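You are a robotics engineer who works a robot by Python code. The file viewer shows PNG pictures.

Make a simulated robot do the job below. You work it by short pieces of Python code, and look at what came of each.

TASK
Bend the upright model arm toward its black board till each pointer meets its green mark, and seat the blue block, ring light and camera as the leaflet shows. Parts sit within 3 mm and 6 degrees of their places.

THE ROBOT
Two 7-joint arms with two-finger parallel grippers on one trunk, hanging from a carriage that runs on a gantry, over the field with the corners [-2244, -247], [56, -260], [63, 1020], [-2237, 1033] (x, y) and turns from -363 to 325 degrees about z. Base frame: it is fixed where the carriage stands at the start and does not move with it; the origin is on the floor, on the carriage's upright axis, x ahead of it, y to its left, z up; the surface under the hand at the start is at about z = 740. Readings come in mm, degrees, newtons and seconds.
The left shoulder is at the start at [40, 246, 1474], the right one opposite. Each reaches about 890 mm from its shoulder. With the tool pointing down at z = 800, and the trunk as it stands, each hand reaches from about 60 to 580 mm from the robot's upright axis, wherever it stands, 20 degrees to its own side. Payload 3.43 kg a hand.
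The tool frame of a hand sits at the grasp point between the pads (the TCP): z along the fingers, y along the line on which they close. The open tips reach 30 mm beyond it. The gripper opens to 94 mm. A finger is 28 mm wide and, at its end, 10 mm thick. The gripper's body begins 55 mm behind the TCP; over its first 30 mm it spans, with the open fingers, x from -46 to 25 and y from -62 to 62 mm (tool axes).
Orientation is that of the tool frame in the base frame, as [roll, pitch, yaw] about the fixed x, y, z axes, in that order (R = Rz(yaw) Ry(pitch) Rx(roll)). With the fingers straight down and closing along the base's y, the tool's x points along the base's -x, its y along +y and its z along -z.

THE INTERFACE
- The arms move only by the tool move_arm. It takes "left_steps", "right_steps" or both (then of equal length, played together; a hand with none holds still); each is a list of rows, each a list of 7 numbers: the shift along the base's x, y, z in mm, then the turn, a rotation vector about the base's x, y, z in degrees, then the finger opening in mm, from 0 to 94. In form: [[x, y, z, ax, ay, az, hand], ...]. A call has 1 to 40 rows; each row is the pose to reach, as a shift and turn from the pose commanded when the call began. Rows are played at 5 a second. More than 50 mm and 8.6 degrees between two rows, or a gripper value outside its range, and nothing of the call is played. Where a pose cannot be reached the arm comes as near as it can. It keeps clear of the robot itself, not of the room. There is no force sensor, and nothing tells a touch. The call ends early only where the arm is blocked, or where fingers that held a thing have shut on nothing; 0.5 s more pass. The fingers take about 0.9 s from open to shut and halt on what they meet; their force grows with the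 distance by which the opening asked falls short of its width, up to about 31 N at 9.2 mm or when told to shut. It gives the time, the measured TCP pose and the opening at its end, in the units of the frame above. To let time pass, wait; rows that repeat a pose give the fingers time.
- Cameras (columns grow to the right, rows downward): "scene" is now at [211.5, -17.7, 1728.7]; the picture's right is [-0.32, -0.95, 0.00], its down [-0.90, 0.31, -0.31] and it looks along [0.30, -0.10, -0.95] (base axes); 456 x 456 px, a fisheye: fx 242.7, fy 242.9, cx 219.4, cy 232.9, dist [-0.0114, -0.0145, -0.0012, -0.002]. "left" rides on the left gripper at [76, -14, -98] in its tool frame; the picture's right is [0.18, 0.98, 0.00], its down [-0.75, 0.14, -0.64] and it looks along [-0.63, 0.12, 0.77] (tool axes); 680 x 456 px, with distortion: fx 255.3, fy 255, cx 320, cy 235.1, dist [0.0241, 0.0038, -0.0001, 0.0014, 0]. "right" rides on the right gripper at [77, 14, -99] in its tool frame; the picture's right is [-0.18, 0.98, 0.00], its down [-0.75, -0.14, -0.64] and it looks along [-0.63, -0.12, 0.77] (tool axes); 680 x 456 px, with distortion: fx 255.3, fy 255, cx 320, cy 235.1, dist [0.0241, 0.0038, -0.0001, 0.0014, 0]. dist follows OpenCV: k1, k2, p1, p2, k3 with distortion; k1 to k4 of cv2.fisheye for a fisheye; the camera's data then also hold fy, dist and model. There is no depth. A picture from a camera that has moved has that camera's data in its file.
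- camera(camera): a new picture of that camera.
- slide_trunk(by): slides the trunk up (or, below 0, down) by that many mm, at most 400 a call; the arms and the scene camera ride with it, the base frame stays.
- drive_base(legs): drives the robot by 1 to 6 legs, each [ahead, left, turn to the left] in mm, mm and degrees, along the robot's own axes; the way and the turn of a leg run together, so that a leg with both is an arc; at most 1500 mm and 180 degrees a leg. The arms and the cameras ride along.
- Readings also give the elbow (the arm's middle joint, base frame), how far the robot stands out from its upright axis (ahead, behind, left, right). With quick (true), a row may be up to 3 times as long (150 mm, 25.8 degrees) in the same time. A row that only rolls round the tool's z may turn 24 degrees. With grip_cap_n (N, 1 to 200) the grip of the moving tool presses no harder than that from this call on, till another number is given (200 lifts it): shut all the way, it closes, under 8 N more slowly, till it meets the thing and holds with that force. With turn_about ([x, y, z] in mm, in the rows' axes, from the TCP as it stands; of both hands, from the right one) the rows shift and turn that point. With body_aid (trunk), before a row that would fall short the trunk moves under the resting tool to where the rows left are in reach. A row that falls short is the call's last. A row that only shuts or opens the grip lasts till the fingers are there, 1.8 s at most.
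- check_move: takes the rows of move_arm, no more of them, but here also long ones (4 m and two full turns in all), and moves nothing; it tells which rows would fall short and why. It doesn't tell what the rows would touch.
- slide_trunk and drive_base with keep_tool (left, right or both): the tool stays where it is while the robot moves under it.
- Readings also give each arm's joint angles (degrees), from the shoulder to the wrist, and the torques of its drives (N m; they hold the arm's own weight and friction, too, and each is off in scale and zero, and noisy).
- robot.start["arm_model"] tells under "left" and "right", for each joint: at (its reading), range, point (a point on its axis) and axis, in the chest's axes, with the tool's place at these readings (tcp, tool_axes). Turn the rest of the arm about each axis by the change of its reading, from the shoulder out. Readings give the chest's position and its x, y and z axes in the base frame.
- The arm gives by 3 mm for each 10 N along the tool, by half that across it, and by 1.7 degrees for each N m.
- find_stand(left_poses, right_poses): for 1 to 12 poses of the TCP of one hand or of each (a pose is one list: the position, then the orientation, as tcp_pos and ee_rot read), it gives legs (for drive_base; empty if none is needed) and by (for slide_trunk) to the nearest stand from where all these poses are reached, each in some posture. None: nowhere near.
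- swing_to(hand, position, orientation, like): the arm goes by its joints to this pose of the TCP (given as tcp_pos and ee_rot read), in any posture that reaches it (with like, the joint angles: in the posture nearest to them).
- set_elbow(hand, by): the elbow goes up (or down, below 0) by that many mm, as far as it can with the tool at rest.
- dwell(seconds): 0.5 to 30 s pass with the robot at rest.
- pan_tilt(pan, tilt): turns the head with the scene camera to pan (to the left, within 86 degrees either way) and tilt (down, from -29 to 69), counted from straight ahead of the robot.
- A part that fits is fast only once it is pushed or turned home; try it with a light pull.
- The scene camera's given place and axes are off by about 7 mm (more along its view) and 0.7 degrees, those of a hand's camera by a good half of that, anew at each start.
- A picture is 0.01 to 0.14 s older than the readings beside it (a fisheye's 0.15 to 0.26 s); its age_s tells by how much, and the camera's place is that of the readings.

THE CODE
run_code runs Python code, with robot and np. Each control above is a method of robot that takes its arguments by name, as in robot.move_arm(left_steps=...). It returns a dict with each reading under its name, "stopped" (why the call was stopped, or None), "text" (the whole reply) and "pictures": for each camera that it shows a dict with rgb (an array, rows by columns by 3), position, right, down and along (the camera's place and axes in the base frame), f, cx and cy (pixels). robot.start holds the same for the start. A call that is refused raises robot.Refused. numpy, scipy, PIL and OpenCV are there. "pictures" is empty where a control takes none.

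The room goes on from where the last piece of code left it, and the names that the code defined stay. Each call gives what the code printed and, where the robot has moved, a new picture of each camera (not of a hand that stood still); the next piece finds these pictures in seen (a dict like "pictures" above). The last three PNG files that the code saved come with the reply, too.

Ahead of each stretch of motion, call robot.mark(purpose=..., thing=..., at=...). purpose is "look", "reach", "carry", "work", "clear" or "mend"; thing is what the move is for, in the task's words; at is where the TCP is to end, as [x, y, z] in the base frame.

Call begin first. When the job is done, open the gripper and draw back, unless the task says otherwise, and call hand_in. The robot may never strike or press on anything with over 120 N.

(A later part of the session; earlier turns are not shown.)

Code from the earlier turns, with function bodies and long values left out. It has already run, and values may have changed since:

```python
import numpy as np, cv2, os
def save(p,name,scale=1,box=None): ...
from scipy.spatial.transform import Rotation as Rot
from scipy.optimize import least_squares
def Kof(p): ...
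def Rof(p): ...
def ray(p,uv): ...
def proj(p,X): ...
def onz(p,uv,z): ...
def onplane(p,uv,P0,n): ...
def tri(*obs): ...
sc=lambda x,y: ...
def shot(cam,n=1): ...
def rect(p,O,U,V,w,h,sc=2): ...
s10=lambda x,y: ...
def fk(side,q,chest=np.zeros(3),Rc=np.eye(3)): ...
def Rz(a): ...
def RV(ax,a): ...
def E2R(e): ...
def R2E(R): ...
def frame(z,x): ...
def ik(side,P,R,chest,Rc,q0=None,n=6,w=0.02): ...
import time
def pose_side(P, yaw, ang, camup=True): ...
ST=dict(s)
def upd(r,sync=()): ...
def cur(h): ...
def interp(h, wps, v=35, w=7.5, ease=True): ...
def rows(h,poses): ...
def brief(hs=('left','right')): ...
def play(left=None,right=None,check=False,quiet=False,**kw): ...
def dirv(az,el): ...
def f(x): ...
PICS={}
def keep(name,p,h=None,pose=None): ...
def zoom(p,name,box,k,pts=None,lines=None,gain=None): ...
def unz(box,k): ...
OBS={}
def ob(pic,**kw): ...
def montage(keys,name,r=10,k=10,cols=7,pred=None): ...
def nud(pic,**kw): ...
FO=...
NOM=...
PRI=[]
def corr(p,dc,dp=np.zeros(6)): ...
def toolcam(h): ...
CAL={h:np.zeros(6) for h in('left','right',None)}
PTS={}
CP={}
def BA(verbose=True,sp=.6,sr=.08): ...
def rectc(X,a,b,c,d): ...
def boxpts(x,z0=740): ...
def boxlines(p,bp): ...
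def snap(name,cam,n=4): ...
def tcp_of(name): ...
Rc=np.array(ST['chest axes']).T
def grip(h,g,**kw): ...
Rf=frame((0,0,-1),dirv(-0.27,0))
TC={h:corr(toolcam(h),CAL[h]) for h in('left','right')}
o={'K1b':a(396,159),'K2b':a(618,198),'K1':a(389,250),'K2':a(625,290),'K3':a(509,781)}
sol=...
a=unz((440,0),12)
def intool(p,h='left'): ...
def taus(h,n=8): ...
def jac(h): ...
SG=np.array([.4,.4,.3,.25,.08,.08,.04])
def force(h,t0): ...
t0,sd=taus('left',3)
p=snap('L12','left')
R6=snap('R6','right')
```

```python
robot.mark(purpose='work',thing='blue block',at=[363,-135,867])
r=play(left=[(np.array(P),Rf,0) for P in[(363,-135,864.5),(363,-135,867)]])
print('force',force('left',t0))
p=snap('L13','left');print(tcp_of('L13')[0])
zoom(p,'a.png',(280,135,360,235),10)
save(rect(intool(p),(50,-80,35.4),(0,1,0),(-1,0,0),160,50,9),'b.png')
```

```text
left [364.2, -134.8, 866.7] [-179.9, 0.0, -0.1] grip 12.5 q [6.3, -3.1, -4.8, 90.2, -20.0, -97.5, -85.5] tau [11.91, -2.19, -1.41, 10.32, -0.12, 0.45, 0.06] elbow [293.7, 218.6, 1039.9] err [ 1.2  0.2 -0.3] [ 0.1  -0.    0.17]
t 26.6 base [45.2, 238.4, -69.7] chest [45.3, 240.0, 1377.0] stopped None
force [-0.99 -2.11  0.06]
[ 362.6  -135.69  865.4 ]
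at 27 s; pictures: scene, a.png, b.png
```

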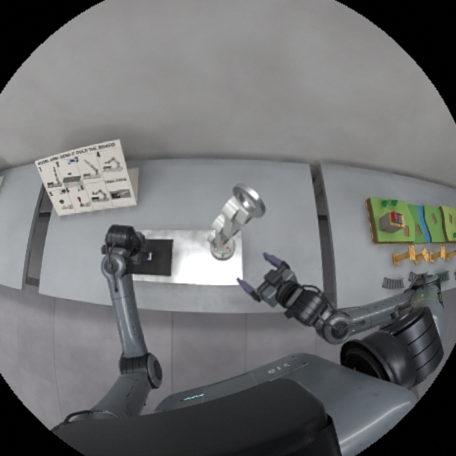

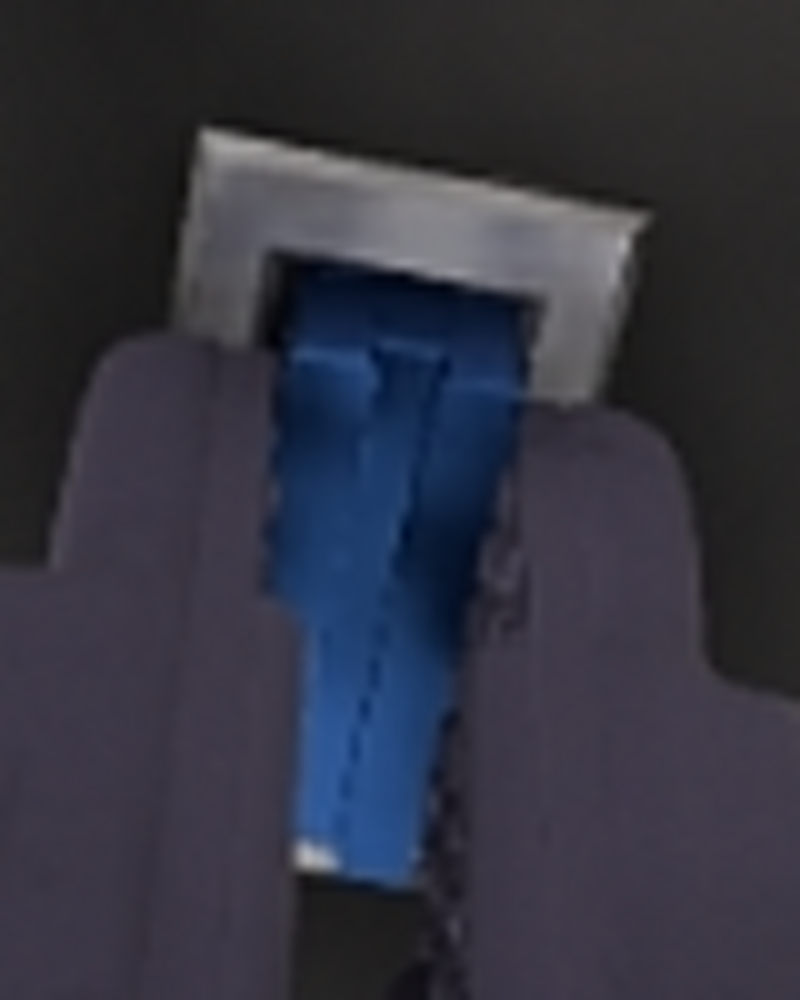

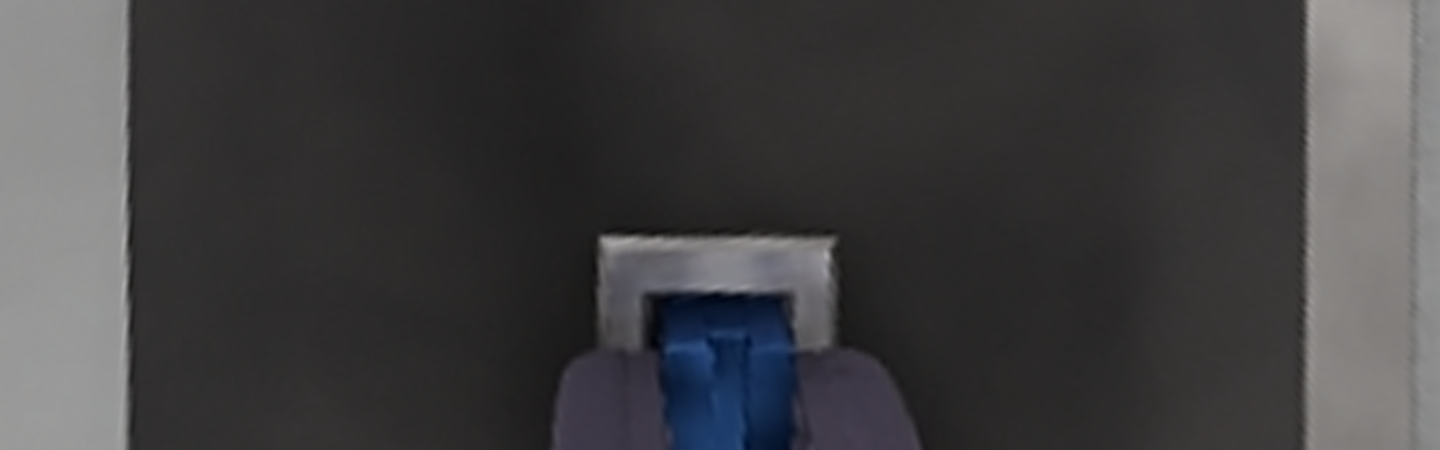

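```python
r=play(left=[(np.array((363,-135,869.2)),Rf,0)])
print('force',force('left',t0))
p=snap('L14','left');print(tcp_of('L14')[0])
zoom(p,'a.png',(280,135,360,235),10)
save(rect(intool(p),(50,-80,35.4),(0,1,0),(-1,0,0),160,50,9),'b.png')
```

```text
left [363.1, -134.1, 869.2] [-179.7, -0.1, -0.2] grip 12.5 q [6.3, -3.1, -4.9, 90.5, -20.1, -97.7, -85.5] tau [12.97, -3.46, -0.96, 11.02, -0.15, 0.31, -0.01] elbow [293.7, 218.6, 1039.9] err [0.1 0.9 0. ] [ 0.3  -0.1   0.07]
t 27.2 base [45.2, 238.4, -69.7] chest [45.2, 240.1, 1377.2] stopped None
force [-1.59 -1.47  2.94]
[ 362.39 -135.76  868.58]
at 27 s; pictures: scene, a.png, b.png
```

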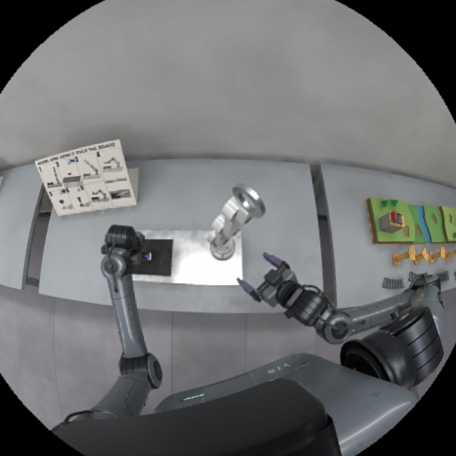

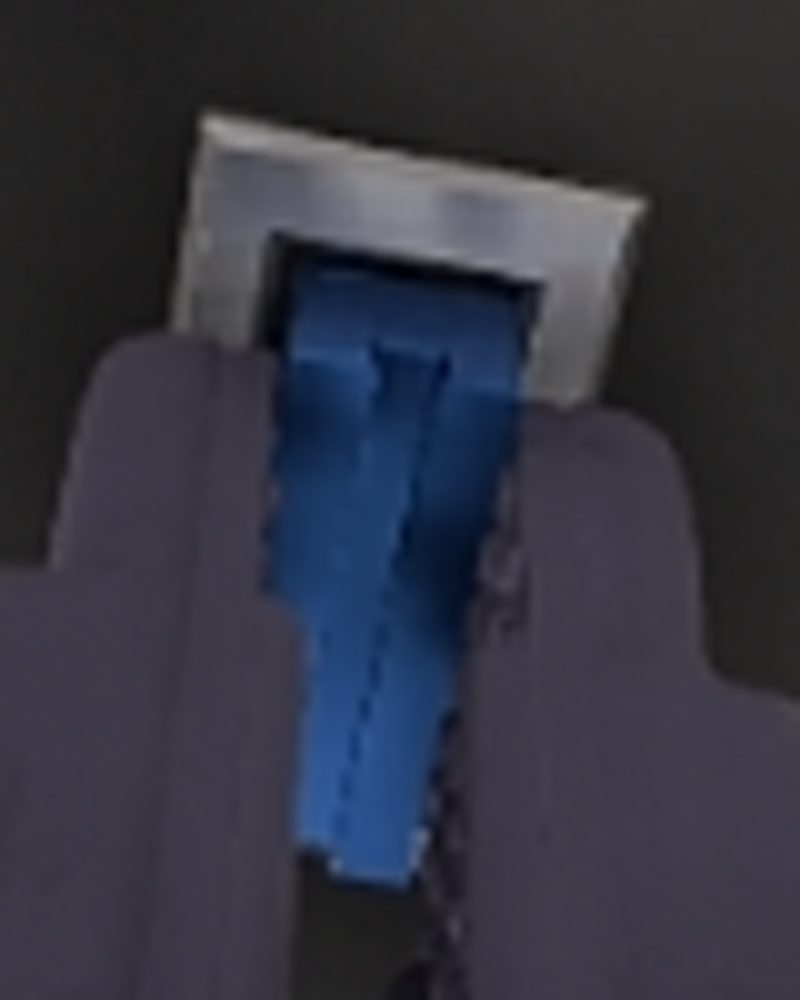

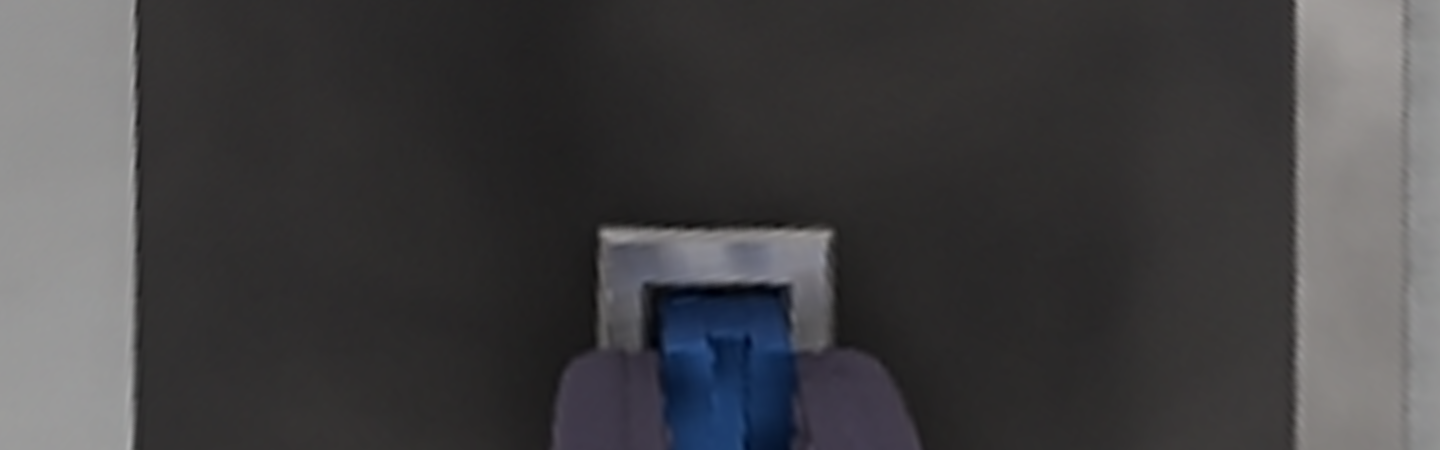

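```python
robot.mark(purpose='work',thing='blue block',at=[363,-135,865])
r=play(left=[(np.array((363,-134.8,z)),Rf,0) for z in(866,863,860,865)])
robot.mark(purpose='clear',thing='blue block',at=[363,-135,905])
r=play(left=[(np.array((363,-134.8,865)),Rf,30),(np.array((363,-134.8,880)),Rf,38),(np.array((365,-128,905)),Rf,50)])
p=snap('L15','left')
zoom(p,'a.png',(280,105,380,205),9)
zoom(CP['R4'],'b.png',(250,105,390,300),7)
zoom(CP['R3'],'c.png',(245,50,385,260),7)
```

```text
left [362.8, -133.8, 866.6] [179.9, 0.0, -0.1] grip 12.5 q [6.1, -3.1, -4.6, 90.5, -20.2, -97.2, -85.5] tau [10.53, -1.73, -0.16, 9.62, -0.15, -0.22, -0.06] elbow [292.5, 216.7, 1045.9] err [-0.2  1.   1.6] [-0.1   0.    0.17]
t 28.3 base [45.1, 238.4, -69.7] chest [45.0, 239.7, 1377.1] stopped None
left [363.2, -125.5, 904.4] [-179.7, 0.1, -0.1] grip 49.3 q [5.4, -5.3, -2.7, 97.1, -21.0, -104.0, -86.9] tau [11.94, -1.81, -1.12, 9.68, 0.04, -0.14, 0.0] elbow [282.4, 216.6, 1046.6] err [-1.8  2.5 -0.6] [0.3  0.1  0.17]
t 29.9 base [45.2, 238.4, -69.7] chest [45.0, 239.7, 1377.2] stopped None
at 30 s; pictures: scene, left, a.png, b.png, c.png
```

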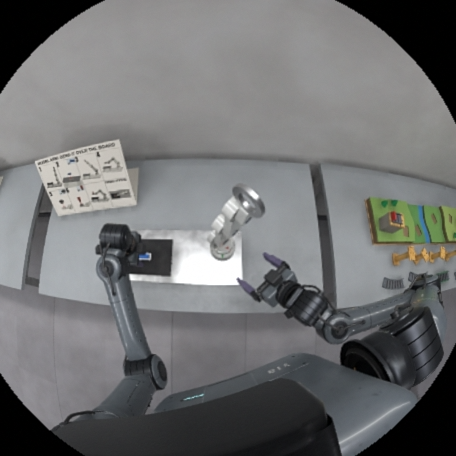

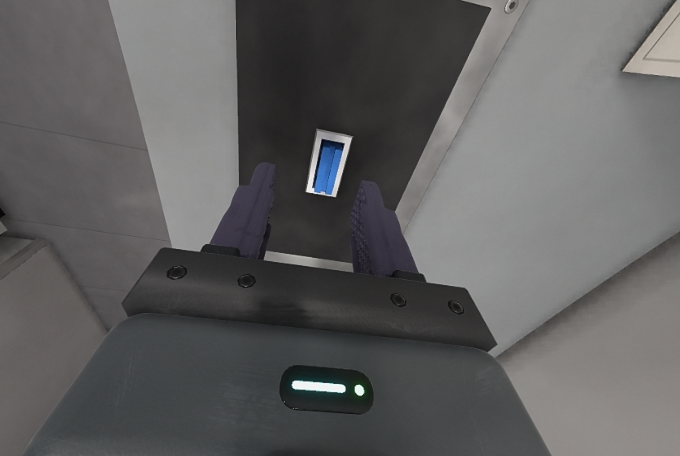

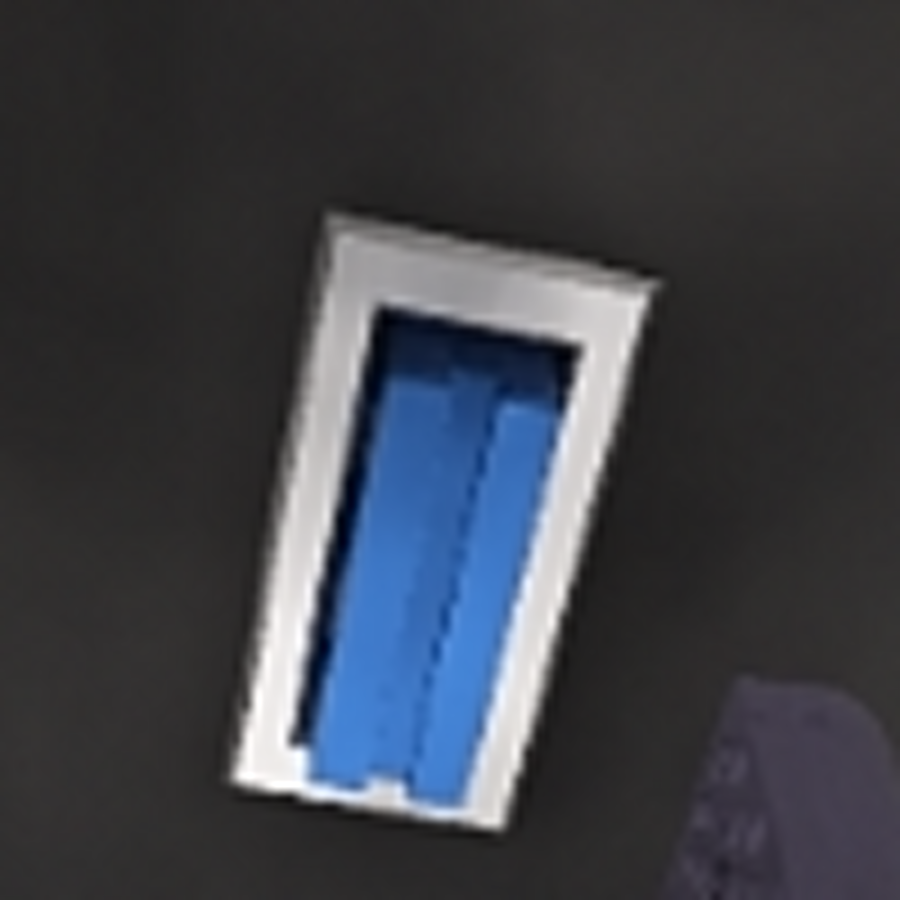

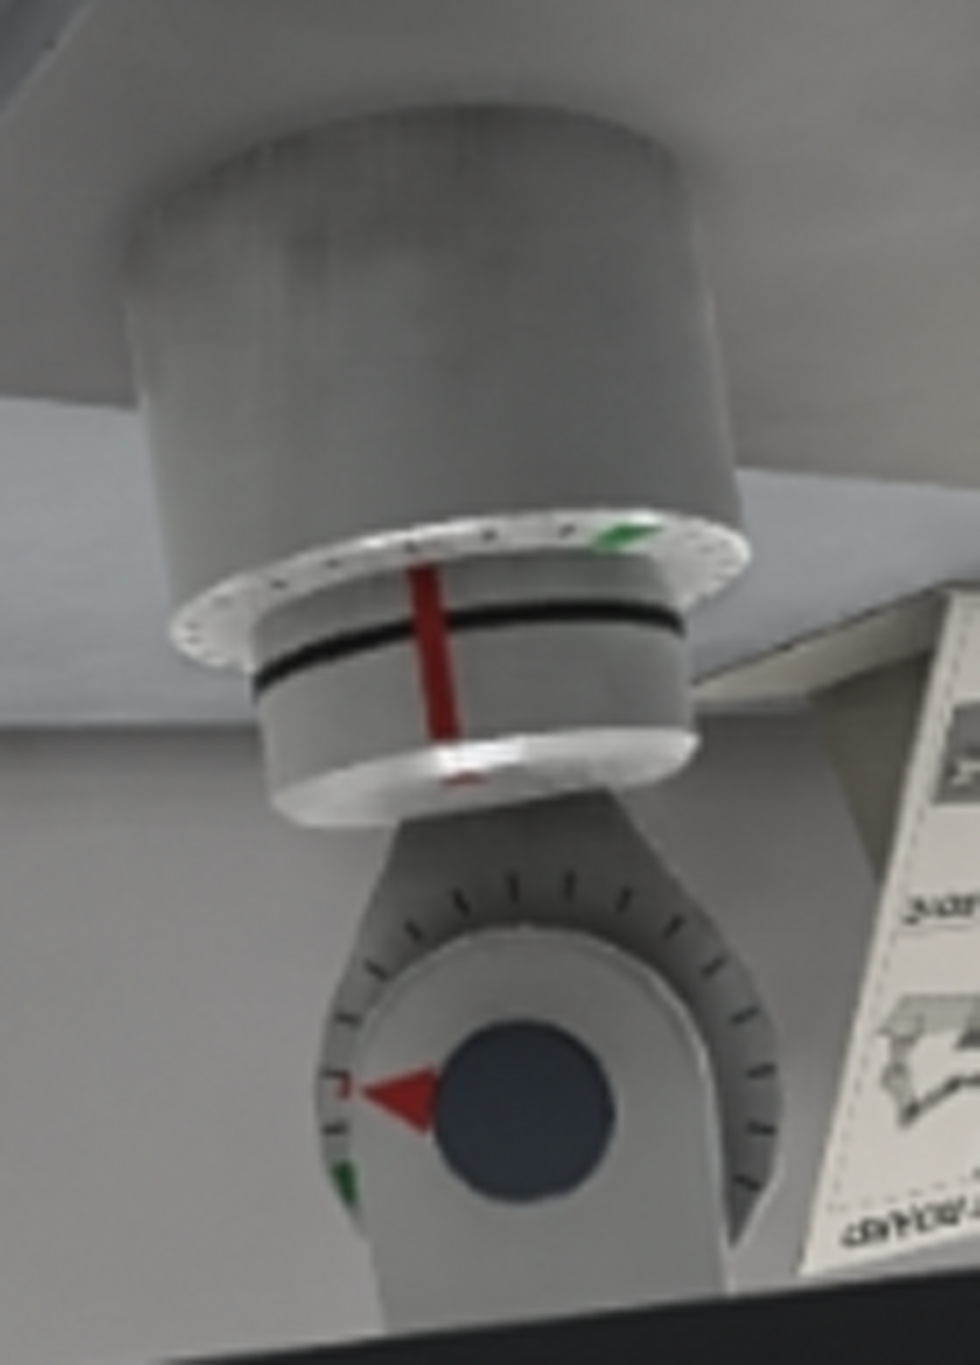

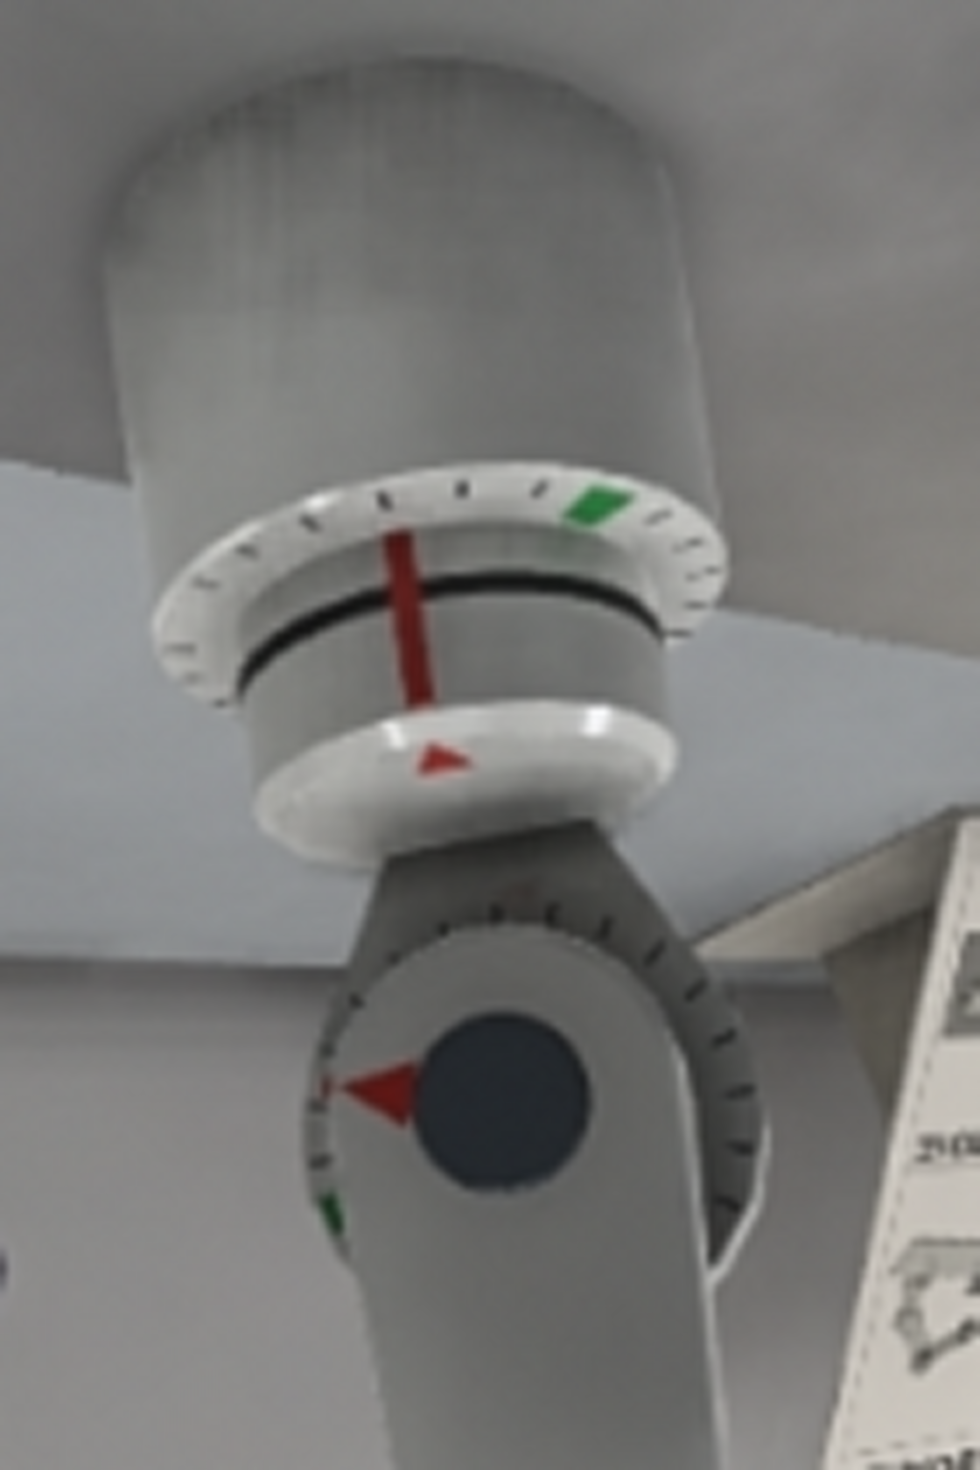

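```python
def guess(pic,names):
    ks=[]
    for n in names:
        if (pic,n) not in OBS: OBS[(pic,n)]=proj(CP[pic],PTS[n])
        ks.append((pic,n))
    return ks
ks=guess('R3',['PD','SD','PB','BC','BB','LTR'])+guess('R4',['PD','SD','PB','BC','BB'])+guess('L7',['PA','SA'])+guess('L9',['PA','SA','BA','LBR','LBL'])+guess('L15',['BA','SA','LBR'])+guess('L10',['LBR'])+guess('S2',['PA','PB','PC','BA','BC','BD'])
montage(ks,'a.png')
```

```text
at 30 s; pictures: a.png
```

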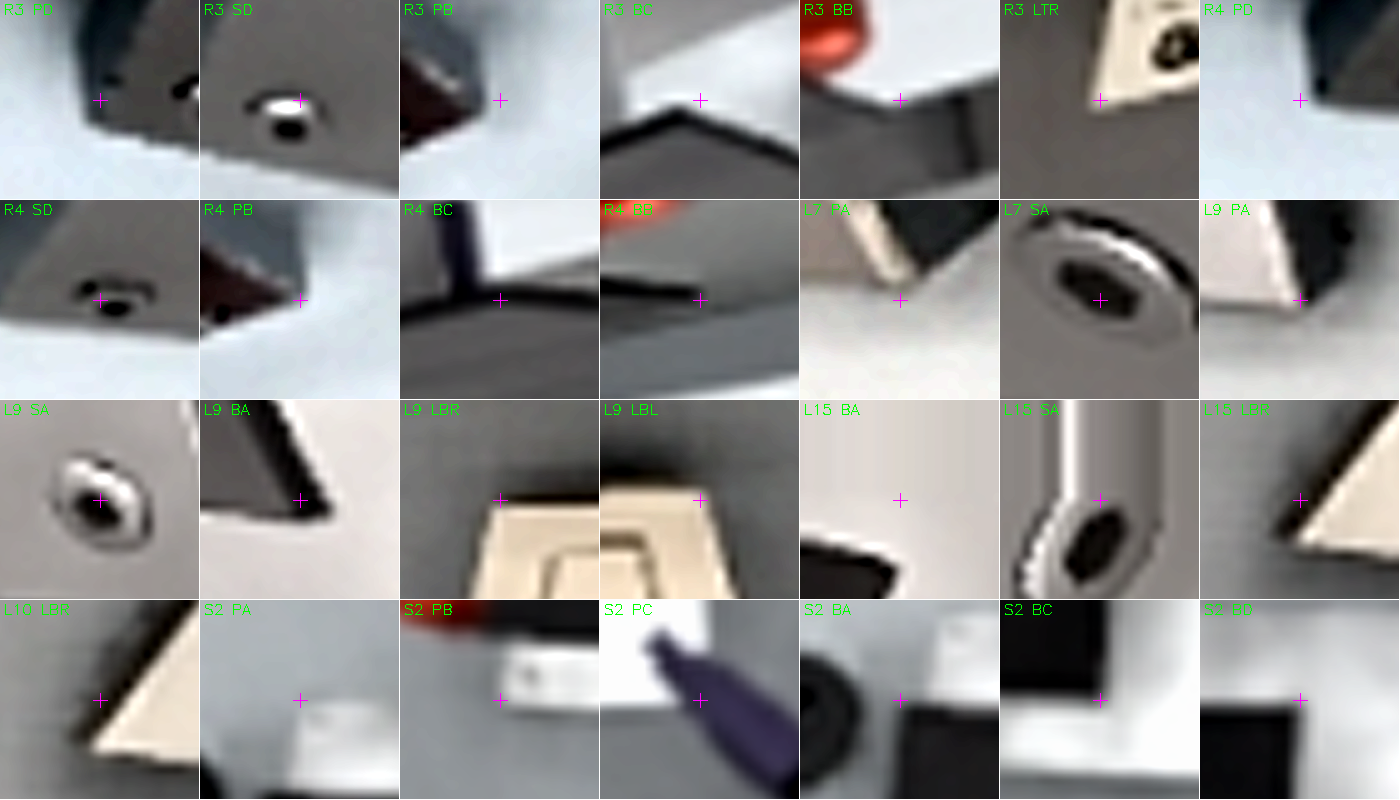

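```python
nud('R3',PD=(-15,24),SD=(-11,27),PB=(-19,16),BC=(-23,19),LTR=(-8,10));del OBS[('R3','BB')]
nud('R4',PD=(13,5),SD=(15,10),PB=(0,1),BC=(-10,4),BB=(2,2))
nud('L7',PA=(10,-8),SA=(-1,-12));nud('L9',PA=(0,9),SA=(-4,9),BA=(3,22),LBR=(-7,5),LBL=(2,-11))
nud('L15',BA=(0,66),SA=(-5,45),LBR=(-9,46));nud('L10',LBR=(-12,51))
nud('S2',PA=(-5,0),PB=(0,12),BA=(-3,6),BC=(5,-2),BD=(3,5));del OBS[('S2','PC')]
b=unz((200,0),6);c=unz((245,50),7);d=unz((250,105),7)
ob('R2',G0=b(736,372),cap1=b(657,905),tip1=b(520,897),tip0=b(596,579),Tm1=b(788,394),T1=b(685,349),T2=b(618,346),T3=b(550,357),T4=b(488,379),T5=b(436,411),T6=b(401,450),Tm2=b(817,428),Tm3=b(827,466),Tm4=b(826,505))
ob('R3',G0=c(598,505),cap1=c(501,1101),tip1=c(337,1086),tip0=c(432,742),Tm1=c(660,517),T1=c(539,489),T2=c(462,488),T3=c(383,500),T4=c(309,523),T5=c(247,551),T6=c(205,583),Tm2=c(692,544),Tm3=c(704,572),Tm4=c(695,605))
ob('R4',G0=d(626,536),cap1=d(523,1110),tip1=d(358,1090),T1=d(566,529),T2=d(490,535))
D={h:[] for h in NOM}
for n,p in PICS.items():
    if p['hand']:
        P,R=p['tcp'];D[p['hand']].append(np.r_[(p['position']-P)@R,R2E(R.T@Rof(p))])
for h in D: print(h,np.mean(D[h],0),np.std(D[h],0))
import inspect
_f=corr
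def BA2(verbose=True,sp=.8,sr=.08,skip=()):
    from collections import Counter
    cnt=Counter(k[1] for k in OBS);names=[n for n in cnt if cnt[n]>1]
    pn=sorted({k[0] for k in OBS if k[1] in names})
    X0=[PTS[n] if n in PTS else tri(*[(CP[k[0]],u) for k,u in OBS.items() if k[1]==n])[0] for n in names]
    hs=['left','right',None]
    byp={p:[k[1] for k in OBS if k[0]==p and k[1] in names] for p in pn}
    def unpack(x): return dict(zip(hs,x[:18].reshape(3,6))),x[18:22],dict(zip(pn,x[22:22+6*len(pn)].reshape(-1,6))),dict(zip(names,x[22+6*len(pn):].reshape(-1,3)))
    def f(x,show=False):
        C,fa,DP,X=unpack(x);r=[]
        for p in pn:
            q=corr(PICS[p],C[PICS[p]['hand']],DP[p]);e=proj(q,np.array([X[n] for n in byp[p]]))-np.array([OBS[(p,n)] for n in byp[p]])
            sg=np.array([.8 if n[0]=='L' or p[0]=='S' else .35 for n in byp[p]])
            r+=list((e/sg[:,None]).ravel());r+=list(DP[p]/([sp]*3+[sr]*3))
            if show: print(p,DP[p],{n:round(float(np.linalg.norm(v)),1) for n,v in zip(byp[p],e) if np.linalg.norm(v)>.45})
        for h,g,sx,sy,uv in FO:
            e=proj(corr(toolcam(h),C[h]),[sx*fa[0]+fa[3],sy*(g/2+fa[2]),fa[1]])-uv;r+=list(e/.6)
            if show: print(e,end=' ')
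        r+=[(fa[1]-30)/.7,(fa[0]-13)/3,fa[2]/.7,fa[3]/.5]
        for h in hs: r+=list(C[h]/(([4,4,7]+[.4]*3) if h else ([6,6,12]+[.7]*3)))
        for g in PRI: r+=list(g(X))
        return np.array(r)
    x0=np.r_[CAL['left'],CAL['right'],CAL[None],13.6,30,.7,0,np.zeros(6*len(pn)),np.ravel(X0)]
    sol=least_squares(f,x0,loss='soft_l1',f_scale=2,max_nfev=25,x_scale='jac')
    C,fa,DP,X=unpack(sol.x);CAL.update(C);PTS.update(X)
    sd=unpack(np.sqrt(np.diag(np.linalg.pinv(sol.jac.T@sol.jac))))
    for p in PICS: CP[p]=corr(PICS[p],C[PICS[p]['hand']],DP.get(p,np.zeros(6)))
    for h in('left','right'): TC[h]=corr(toolcam(h),CAL[h])
    if verbose: f(sol.x,True)
    print('\ncost',sol.cost,'finger',fa)
    for h in hs: print(h,C[h],'+-',sd[0][h])
    for n in names:
        if n[0]!='T': print(n,X[n],'+-',sd[3][n])
for h in D: m=np.mean(D[h],0);NOM[h]=(m[:3],E2R(m[3:]))
t=time.time();BA2();print(time.time()-t)
```

```text
left [ 75.22 -14.39 -97.75 -39.95  -0.02  79.37] [0.75 0.83 0.92 0.05 0.08 0.07]
right [ 78.    14.29 -99.54 -39.92   0.06 100.57] [0.75 0.87 0.71 0.05 0.07 0.08]
L0 [-0.09  0.38 -0.43  0.02  0.    0.01] {'LBR': 0.6}
L1 [ 0.05  0.38 -0.31  0.04 -0.01  0.01] {}
L10 [ 0.5   1.15 -0.28  0.01 -0.02  0.02] {}
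L15 [ 0.34  0.3  -0.35  0.03 -0.    0.  ] {'LBR': 0.6}
L2 [-0.03 -0.78  0.13 -0.03  0.01 -0.03] {}
L5 [ 0.13 -0.24  0.17 -0.01 -0.    0.01] {}
L7 [-0.27 -0.77  0.63 -0.03  0.02  0.01] {}
L9 [ 0.02  0.17 -0.11 -0.   -0.01 -0.03] {}
R0 [-0.36 -0.06  0.23  0.    0.01  0.04] {'LBR': 1.0}
R1 [ 0.07 -0.24  0.16 -0.02 -0.02  0.01] {}
R2 [ 0.01 -0.71  0.58  0.02 -0.02 -0.02] {'LBR': 0.6}
R3 [ 1.06  0.58 -1.18  0.06 -0.01  0.05] {}
R4 [-1.25  0.19  0.57 -0.02 -0.   -0.07] {'BC': 0.6}
S0 [-0.34  0.    0.03 -0.    0.06  0.  ] {'PB': 1.0, 'PA': 0.8, 'BB': 1.4, 'BA': 0.5, 'BD': 0.9, 'BC': 0.8, 'knob': 0.8}
S1 [ 0.07 -0.12  0.01 -0.02 -0.01 -0.  ] {'PC': 0.9, 'BA': 0.5, 'BB': 0.8}
S2 [ 0.02 -0.16  0.01 -0.02 -0.   -0.01] {'PA': 0.5, 'PB': 0.8, 'BC': 0.5}
[0.23 0.49] [ 0.06 -0.21] [ 0.13 -0.58] [ 0.01 -0.1 ] [-0.3   0.29] [ 0.32 -0.22] [-0.16  0.43] [ 0.12 -0.02] [0.24 0.49] [-0.19  0.14] [-0.08 -0.82] 
cost 38.87503907526284 finger [13.67 29.83  0.87 -0.02]
left [  3.23   3.25 -11.65  -0.08   0.06  -0.34] +- [0.33 0.58 0.7  0.1  0.1  0.08]
right [ 1.74 -1.1   2.11  0.42  0.36  0.05] +- [0.35 0.57 0.72 0.11 0.1  0.07]
None [  1.21   0.72 -15.25  -0.35   0.72   0.69] +- [4.93 4.9  4.14 0.31 0.29 0.23]
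PA [ 485.23 -261.62  750.75] +- [0.45 0.5  0.83]
SA [ 473.75 -250.3   752.39] +- [0.44 0.47 0.83]
BA [ 462.24 -199.93  830.84] +- [0.39 0.42 0.78]
knob [501.34 -94.   815.13] +- [0.45 0.47 0.87]
K1 [ 602.66 -128.84  751.5 ] +- [0.52 0.57 1.17]
K3 [ 613.43 -165.01  751.34] +- [0.55 0.62 1.14]
PD [  11.41 -259.11  750.8 ] +- [0.61 0.79 0.83]
SD [  23.21 -248.33  752.39] +- [0.61 0.8  0.84]
BD [ 262.78 -199.01  830.84] +- [0.91 0.51 0.8 ]
BB [462.84 -68.54 830.86] +- [0.41 0.47 0.79]
BC [263.34 -67.7  830.74] +- [0.82 0.49 0.78]
LBR [ 451.65 -372.3   744.58] +- [0.63 0.87 1.12]
LTR [ 467.89 -521.32 1005.25] +- [1.05 1.7  1.31]
LBL [ 869.53 -327.79  745.34] +- [3.55 2.83 3.64]
PB [486.33 -53.79 750.78] +- [0.49 0.54 0.84]
PC [ 12.51 -51.27 750.75] +- [0.62 0.91 0.85]
F [ 363.36 -134.23  834.18] +- [ 8.7   6.35 36.73]
G0 [  86.6  -144.81  809.86] +- [0.98 1.03 0.98]
cap1 [  78.96 -177.59  888.96] +- [1.02 1.25 0.83]
tip1 [  61.13 -194.95  882.53] +- [0.95 1.36 0.85]
tip0 [  66.02 -164.42  839.15] +- [1.47 1.94 1.39]
5.0823681354522705
at 30 s; pictures: none, as the robot has not moved
```

```python
tk={'Tm4':-4,'Tm3':-3,'Tm2':-2,'Tm1':-1,'T1':1,'T2':2,'T3':3,'T4':4,'T5':5,'T6':6}
a=unz((430,0),4)
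r1t=[a(*u) for u in[(475,42),(441,109),(425,170),(423,219),(435,260),(459,288),(493,302),(538,303),(588,291)]]
def f(x,k0=None):
    r=[]
    for pn in('R2','R3'):
        for n,k in tk.items(): r+=list(proj(CP[pn],x[:3]+x[3]*dirv(x[4]+15*k,0))-OBS[(pn,n)])
    if k0 is not None:
        for i,u in enumerate(r1t): r+=list(proj(CP['R1'],x[:3]+x[3]*dirv(x[4]+15*(k0+i),0))-u)
    return np.array(r)
for k0 in(None,5,6,7,8):
    sol=least_squares(f,[85,-185,810,40,90],args=(k0,));print(k0,sol.x,np.sqrt(np.mean(sol.fun**2)))
best=min([least_squares(f,[85,-185,810,40,90],args=(k0,)) for k0 in(5,6,7,8)],key=lambda s:s.cost).x
B0=best[:3]
for n in('G0','tip0','cap1','tip1'):
    d=PTS[n]-B0;print(n,np.hypot(*d[:2]),np.degrees(np.arctan2(d[1],d[0])),PTS[n][2])
for pn,u in(('R2',b(563,392)),('R3',c(396,533))):
    d=onz(CP[pn],u,B0[2]+.5)-B0;print('stripe',np.hypot(*d[:2]),np.degrees(np.arctan2(d[1],d[0])))
def side(p,yaw,off,u0,u1,z0,z1,k):
    # view of the vertical plane at lateral offset off; picture right = backward (-forward)
    n=dirv(yaw+90,0);fw=dirv(yaw,0)
    return rect(p,np.array([B0[0],B0[1],z1])+n*off+fw*u1,-fw,(0,0,-1),u1-u0,z1-z0,k)
save(np.hstack([side(CP[n],44,-13,-45,45,840,930,6) for n in('R4','R3')]+[side(CP['R1'],44,-13,-45,45,840,930,6)]),'a.png')
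save(np.hstack([side(CP[n],44,9,-50,50,840,1100,4) for n in('R4','R3','R2')]),'b.png')
```

```text
None [  86.6  -186.07  809.5    42.49   89.26] 0.13314717935601442
5 [  92.84 -188.04  806.16   41.63   97.9 ] 2.6277404666702626
6 [  86.39 -185.29  809.94   42.2    89.69] 0.1995085941103126
7 [  80.47 -183.25  812.62   42.31   81.41] 2.6661450806029823
8 [  75.47 -182.11  813.9    41.83   73.22] 5.441528822081579
G0 40.48620289901757 89.69640324623009 809.8629771784686
tip0 29.164523487054907 134.31467368338897 839.1484586325811
cap1 10.70453465570761 133.98631651586462 888.9625558808785
tip1 27.047794235085934 -159.07703187908382 882.5348840429263
stripe 34.74110547788494 134.66385834563104
stripe 34.0848036906672 134.8281972107175
at 30 s; pictures: a.png, b.png
```

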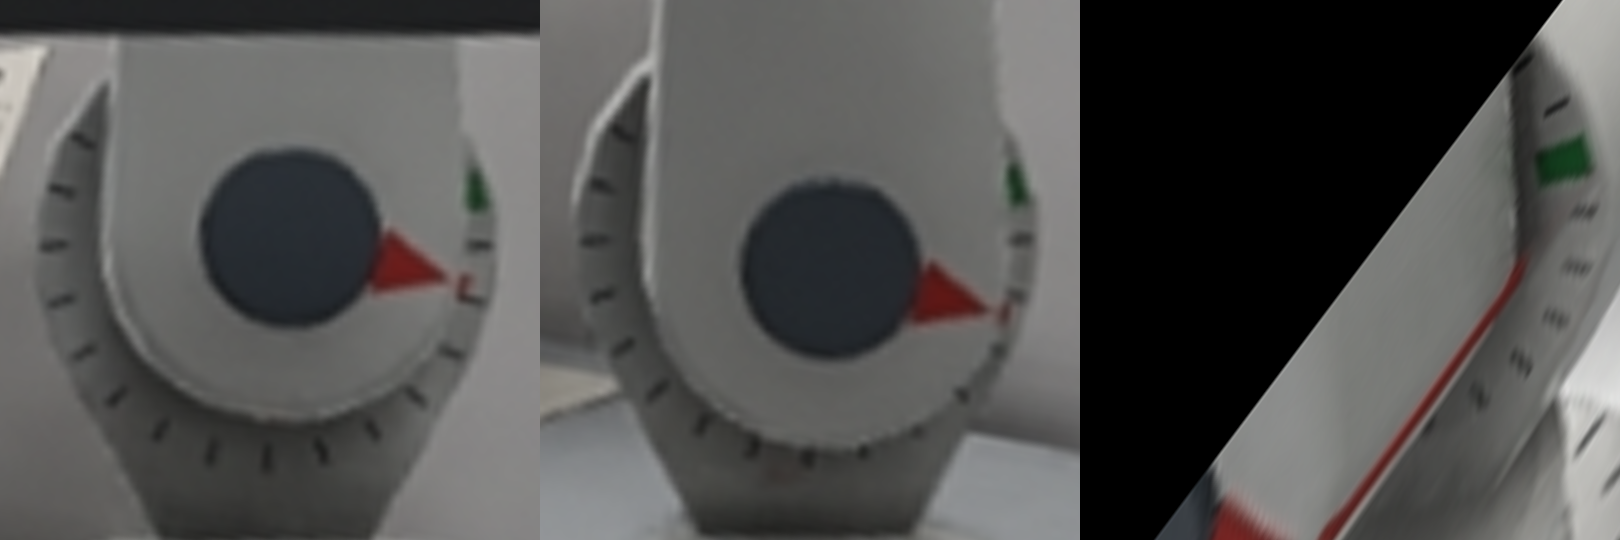

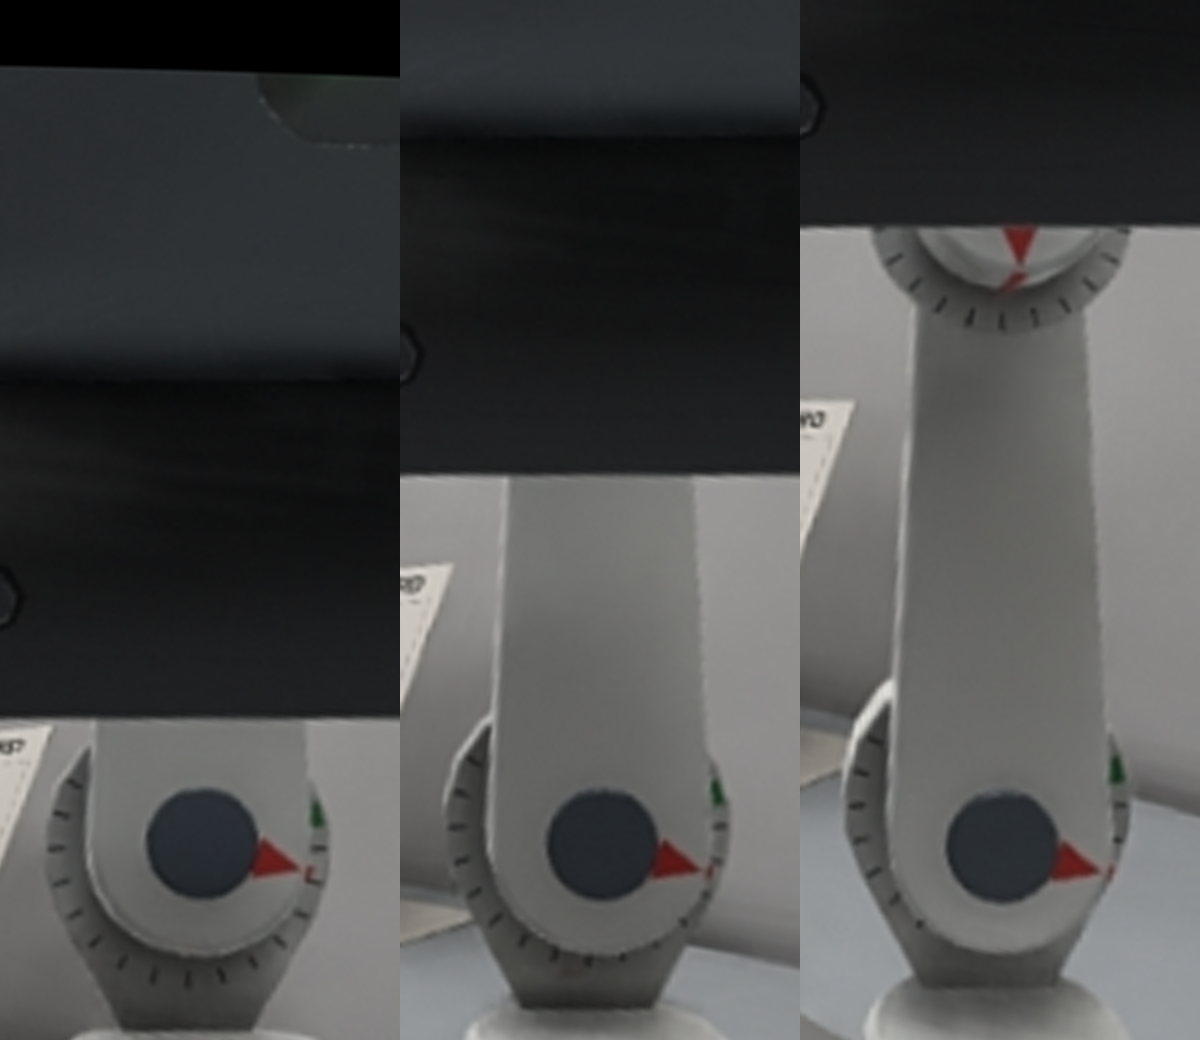

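```python
YAW0,YAW1=44.7,-0.3
SH=np.array([B0[0],B0[1],889.])
def linkpose(J,yaw,ang,d,off,tilt):
    # grasp of a link that leaves joint J at angle ang from upright; fingers come from the dial side, leaning toward the joint
    n=dirv(yaw+90,0);l=dirv(yaw,90-ang);t=np.radians(tilt)
    return J+l*d+n*off,frame(-n*np.cos(t)-l*np.sin(t),-l)
Pg,Rg=linkpose(SH,YAW0,0,78,13,20)
rp=interp('right',[(Pg-Rg[:,2]*60,Rg,76),(Pg,Rg,70)],v=18,w=5)
lp=interp('left',[((362,-100,965),frame(dirv(-115,-80),dirv(15,0)),60),((345,-35,1060),frame(dirv(-115,-30),(0,0,-1)),80)],v=25,w=8)
print(len(rp),len(lp))
ch=np.array(ST['chest position']);q=ST['right_joint angles']
for yaw,ang in[(YAW0,0),(22,0),(YAW1,0),(YAW1,30)]:
    q,e=ik('right',*linkpose(SH,yaw,ang,78,13,20),ch,Rc,q,n=1);print(np.round(q),e)
test=rp[::2]+[(*linkpose(SH,y,0,78,13,20),0) for y in np.linspace(YAW0,YAW1,7)]+[(*linkpose(SH,YAW1,a_,78,13,20),0) for a_ in np.linspace(5,35,7)]
play(right=test,left=lp[1::2],check=True)
play(right=rp,left=lp,check=True)
```

```text
9 12
[ -1.  46. -62. 120.  34. -22.  25.] 0.0012356359270673473
[-17.  19. -48. 117.  49. -20.  -1.] 0.001409079994143249
[-20.  -5. -43. 107.  63.  -8. -13.] 0.0047607012217863835
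[-15. -17. -42.  91.  71.   4. -40.] 0.00991872565356749
CHECK 19 left hand would fall short: row 5, 6, 7, 8, 9, 10, 11, 12, 13, 14, 15, 16, 17, 18, 19 (row 5: the arm would meet the robot's body; short by 25.0 mm and 15.0 degrees; another posture of the arm reaches the last pose; with body_aid the robot looks for a place from which the rows are in reach)
right hand would fall short: row 18, 19 (row 18: the arm would meet the robot's body; short by 7.0 mm and 5.0 degrees; the last pose is in reach with the trunk moved by 100.0 mm; with body_aid the robot looks for a place from which the rows are in reach)
CHECK 12 left hand would fall short: row 9, 10, 11, 12 (row 9: the arm would meet the robot's body; short by 12.0 mm and 7.0 degrees; another posture of the arm reaches the last pose; with body_aid the robot looks for a place from which the rows are in reach)
at 30 s; pictures: scene
```

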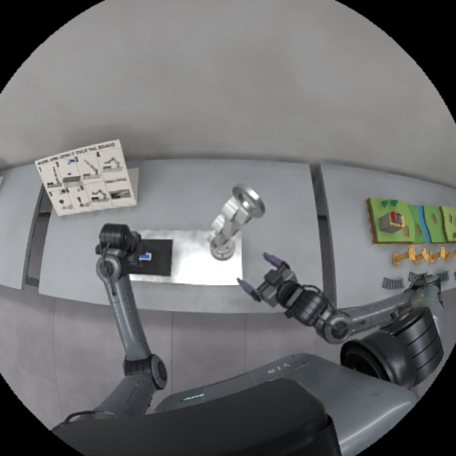

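```python
for d_,tilt in[(78,10),(70,15),(70,0),(70,30)]:
    Pg,Rg=linkpose(SH,YAW0,0,d_,13,tilt)
    rp=interp('right',[(Pg-Rg[:,2]*60,Rg,76),(Pg,Rg,70)],v=30,w=7)
    test=rp+[(*linkpose(SH,y,0,d_,13,tilt),0) for y in np.linspace(YAW0,YAW1-2,8)]+[(*linkpose(SH,YAW1,a_,d_,13,tilt),0) for a_ in np.linspace(5,35,7)]
    P,R,_=test[-2];test+=[(P-R[:,2]*k,R,70) for k in(20,40,60)]
    print(d_,tilt);play(right=test,check=True)
for dz in(0,100):
    q=ST['right_joint angles']
    for yaw,ang in[(YAW0,0),(22,0),(YAW1,0),(YAW1,33)]:
        q,e=ik('right',*linkpose(SH,yaw,ang,75,13,18),ch+[0,0,dz],Rc,q,n=1);print(dz,np.round(q),round(e,1))
for P in[(345,-70,1060),(380,-60,1040),(400,-40,1060)]:
    lp=interp('left',[((375,-115,965),frame(dirv(-115,-80),dirv(15,0)),60),(P,frame(dirv(-115,-30),(0,0,-1)),80)],v=25,w=8)
    print(P);play(left=lp,check=True)
```

```text
78 10
CHECK 25 every row is in reach
70 15
CHECK 24 right hand would fall short: row 23, 24 (row 23: the arm would meet the robot's body; short by 9.0 mm and 0.0 degrees; the last pose is in reach with the trunk moved by 150.0 mm; with body_aid the robot looks for a place from which the rows are in reach)
70 0
CHECK 27 every row is in reach
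70 30
CHECK 24 right hand would fall short: row 19, 20, 21, 22, 23, 24 (row 19: the arm would meet the robot's body; short by 8.0 mm and 7.0 degrees; the last pose is in reach with the trunk moved by 100.0 mm; with body_aid the robot looks for a place from which the rows are in reach)
0 [ -2.  46. -62. 118.  35. -19.  24.] 0.0
0 [-18.  19. -48. 115.  49. -17.  -0.] 0.0
0 [-20.  -4. -43. 106.  62.  -5. -11.] 0.0
0 [-14. -17. -41.  89.  71.   6. -41.] 0.0
100 [ -4.  37. -60.  98.  33.  -5.  27.] 0.0
100 [-14.  17. -49.  95.  47.  -6.  13.] 0.0
100 [-16.  -4. -41.  85.  61.   1.   6.] 0.0
100 [ -8. -19. -37.  63.  71.  11. -21.] 0.0
(345, -70, 1060)
CHECK 12 left hand would fall short: row 10, 11, 12 (row 10: the arm would meet the robot's body; short by 12.0 mm and 7.0 degrees; another posture of the arm reaches the last pose; with body_aid the robot looks for a place from which the rows are in reach)
(380, -60, 1040)
CHECK 12 left hand would fall short: row 9, 10, 11, 12 (row 9: the arm would meet the robot's body; short by 9.0 mm and 7.0 degrees; another posture of the arm reaches the last pose; with body_aid the robot looks for a place from which the rows are in reach)
(400, -40, 1060)
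CHECK 12 left hand would fall short: row 8, 9, 10, 11, 12 (row 8: the arm would meet the robot's body; short by 4.0 mm and 2.0 degrees; another posture of the arm reaches the last pose; with body_aid the robot looks for a place from which the rows are in reach)
at 30 s; pictures: scene
```

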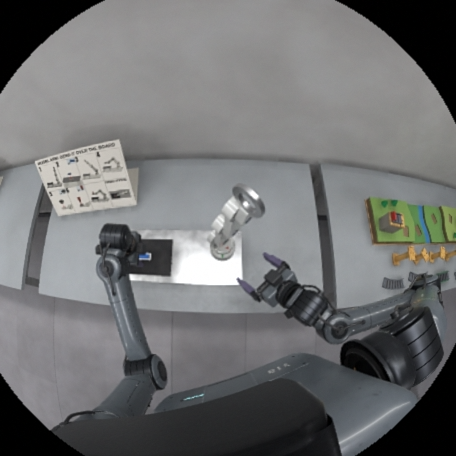

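```python
EL=SH+160*dirv(YAW1,60)
Rw=frame(dirv(-120,-28),(0,0,-1));Pw=(345,-45,1055)
for mid in[frame(dirv(-160,-50),(0,0,-1)),frame(dirv(-140,-45),(0,0,-1)),frame(dirv(-120,-75),(0,0,-1)),frame(dirv(-170,-35),(0,0,-1))]:
    lp=interp('left',[((362,-100,975),mid,60),(Pw,Rw,80)],v=30,w=8.4)
    play(left=lp,check=True)
    lp2=interp('left',[((362,-100,975),mid,60),(Pw,Rw,80),(*linkpose(EL,YAW1,30,68,100,10),70),(*linkpose(EL,YAW1,30,68,35,10),70)],v=60,w=16)+[(*linkpose(EL,YAW1,a_,68,35,10),0) for a_ in np.linspace(45,125,7)]
    play(left=lp2,check=True)
```

```text
CHECK 11 left hand would fall short: row 4, 5, 6, 7, 8, 9, 10, 11 (row 4: the arm would meet the robot's body; short by 11.0 mm and 6.0 degrees; another posture of the arm reaches the last pose; with body_aid the robot looks for a place from which the rows are in reach)
CHECK 17 left hand would fall short: row 2, 3, 4, 5, 6, 7, 8, 9, 10, 11, 12, 13, 14, 15, 16, 17 (row 2: the arm would meet the robot's body; short by 20.0 mm and 12.0 degrees; another posture of the arm reaches the last pose; with body_aid the robot looks for a place from which the rows are in reach)
CHECK 11 left hand would fall short: row 6, 7, 8, 9, 10, 11 (row 6: the arm would meet the robot's body; short by 9.0 mm and 7.0 degrees; another posture of the arm reaches the last pose; with body_aid the robot looks for a place from which the rows are in reach)
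CHECK 17 left hand would fall short: row 3, 4, 5, 6, 7, 8, 9, 10, 11, 12, 13, 14, 15, 16, 17 (row 3: the arm would meet the robot's body; short by 5.0 mm and 4.0 degrees; another posture of the arm reaches the last pose; with body_aid the robot looks for a place from which the rows are in reach)
CHECK 13 left hand would fall short: row 12, 13 (row 12: the arm would meet the robot's body; short by 17.0 mm and 8.0 degrees; another posture of the arm reaches the last pose; with body_aid the robot looks for a place from which the rows are in reach)
CHECK 18 left hand would fall short: row 6, 7, 8, 9, 10, 11, 12, 13, 14, 15, 16, 17, 18 (row 6: the arm would meet the robot's body; short by 6.0 mm and 3.0 degrees; another posture of the arm reaches the last pose; with body_aid the robot looks for a place from which the rows are in reach)
CHECK 13 left hand would fall short: row 3, 4, 5, 6, 7, 8, 9, 10, 11, 12, 13 (row 3: the arm would meet the robot's body; short by 8.0 mm and 5.0 degrees; another posture of the arm reaches the last pose; with body_aid the robot looks for a place from which the rows are in reach)
CHECK 18 left hand would fall short: row 2, 3, 4, 5, 6, 7, 8, 9, 10, 11, 12, 13, 14, 15, 16, 17, 18 (row 2: joint 6 at its end (1 is at the shoulder); short by 10.0 mm and 8.0 degrees; another posture of the arm reaches the last pose; with body_aid the robot looks for a place from which the rows are in reach)
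at 30 s; pictures: scene
```

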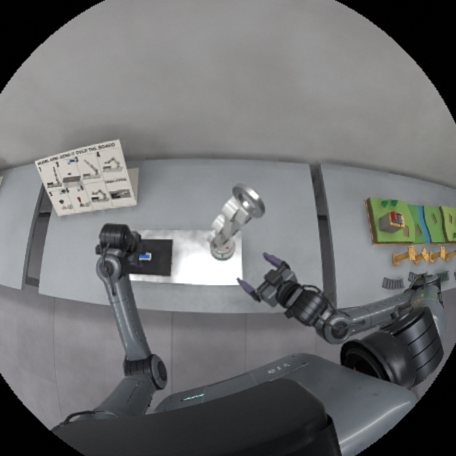

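```python
q1,e=ik('left',np.array(Pw,float),Rw,ch,Rc,[-5,40,-60,128,30,-30,30],n=1);print(np.round(q1),e)
q0=np.array(ST['left_joint angles'])
for t in np.linspace(0,1,9):
    P,R,pts=fk('left',q0+(q1-q0)*t,ch,Rc);print(np.round(P),np.round(P+R@[76,-14,-98]),np.round(pts[5]),np.round(pts[3]))
q=q1
for a_,off in[(30,100),(30,35),(75,35),(120,35),(120,100)]:
    q,e=ik('left',*linkpose(EL,YAW1,a_,68,off,10),ch,Rc,q,n=1);print(np.round(q),round(e,1))
```

```text
[  9.  80. -54. 134.  -0.  -9.  53.] 0.004764030044670405
[ 363. -127.  905.] [ 439. -113. 1003.] [ 363. -128. 1095.] [ 281.  218. 1044.]
[ 410. -157.  932.] [ 464. -103. 1031.] [ 378. -114. 1114.] [ 338.  236. 1044.]
[ 437. -181.  965.] [ 475.  -95. 1047.] [ 386.  -97. 1128.] [ 394.  256. 1055.]
[ 443. -194.  998.] [ 476.  -87. 1053.] [ 390.  -75. 1136.] [ 446.  276. 1075.]
[ 432. -194. 1023.] [ 469.  -78. 1050.] [ 393.  -49. 1139.] [ 494.  297. 1105.]
[ 411. -178. 1038.] [ 455.  -61. 1042.] [ 398.  -17. 1139.] [ 536.  317. 1144.]
[ 386. -147. 1045.] [ 436.  -33. 1033.] [ 406.   18. 1137.] [ 570.  337. 1190.]
[ 363. -101. 1049.] [ 415.   11. 1028.] [ 417.   58. 1139.] [ 595.  356. 1243.]
[ 345.  -45. 1055.] [ 394.   68. 1034.] [ 429.  100. 1144.] [ 610.  373. 1300.]
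[ -7.  34. -63. 134.  43. -21.  29.] 0.0
[  2.  29. -61. 126.  38. -27.  36.] 0.0
[ -7.  30. -47. 118.  21.  -9.  89.] 0.0
[-17.  16. -33. 105.   7.  12. 124.] 0.0
[-22.  26. -40. 112.  17.  15. 127.] 0.0
at 30 s; pictures: none, as the robot has not moved
```

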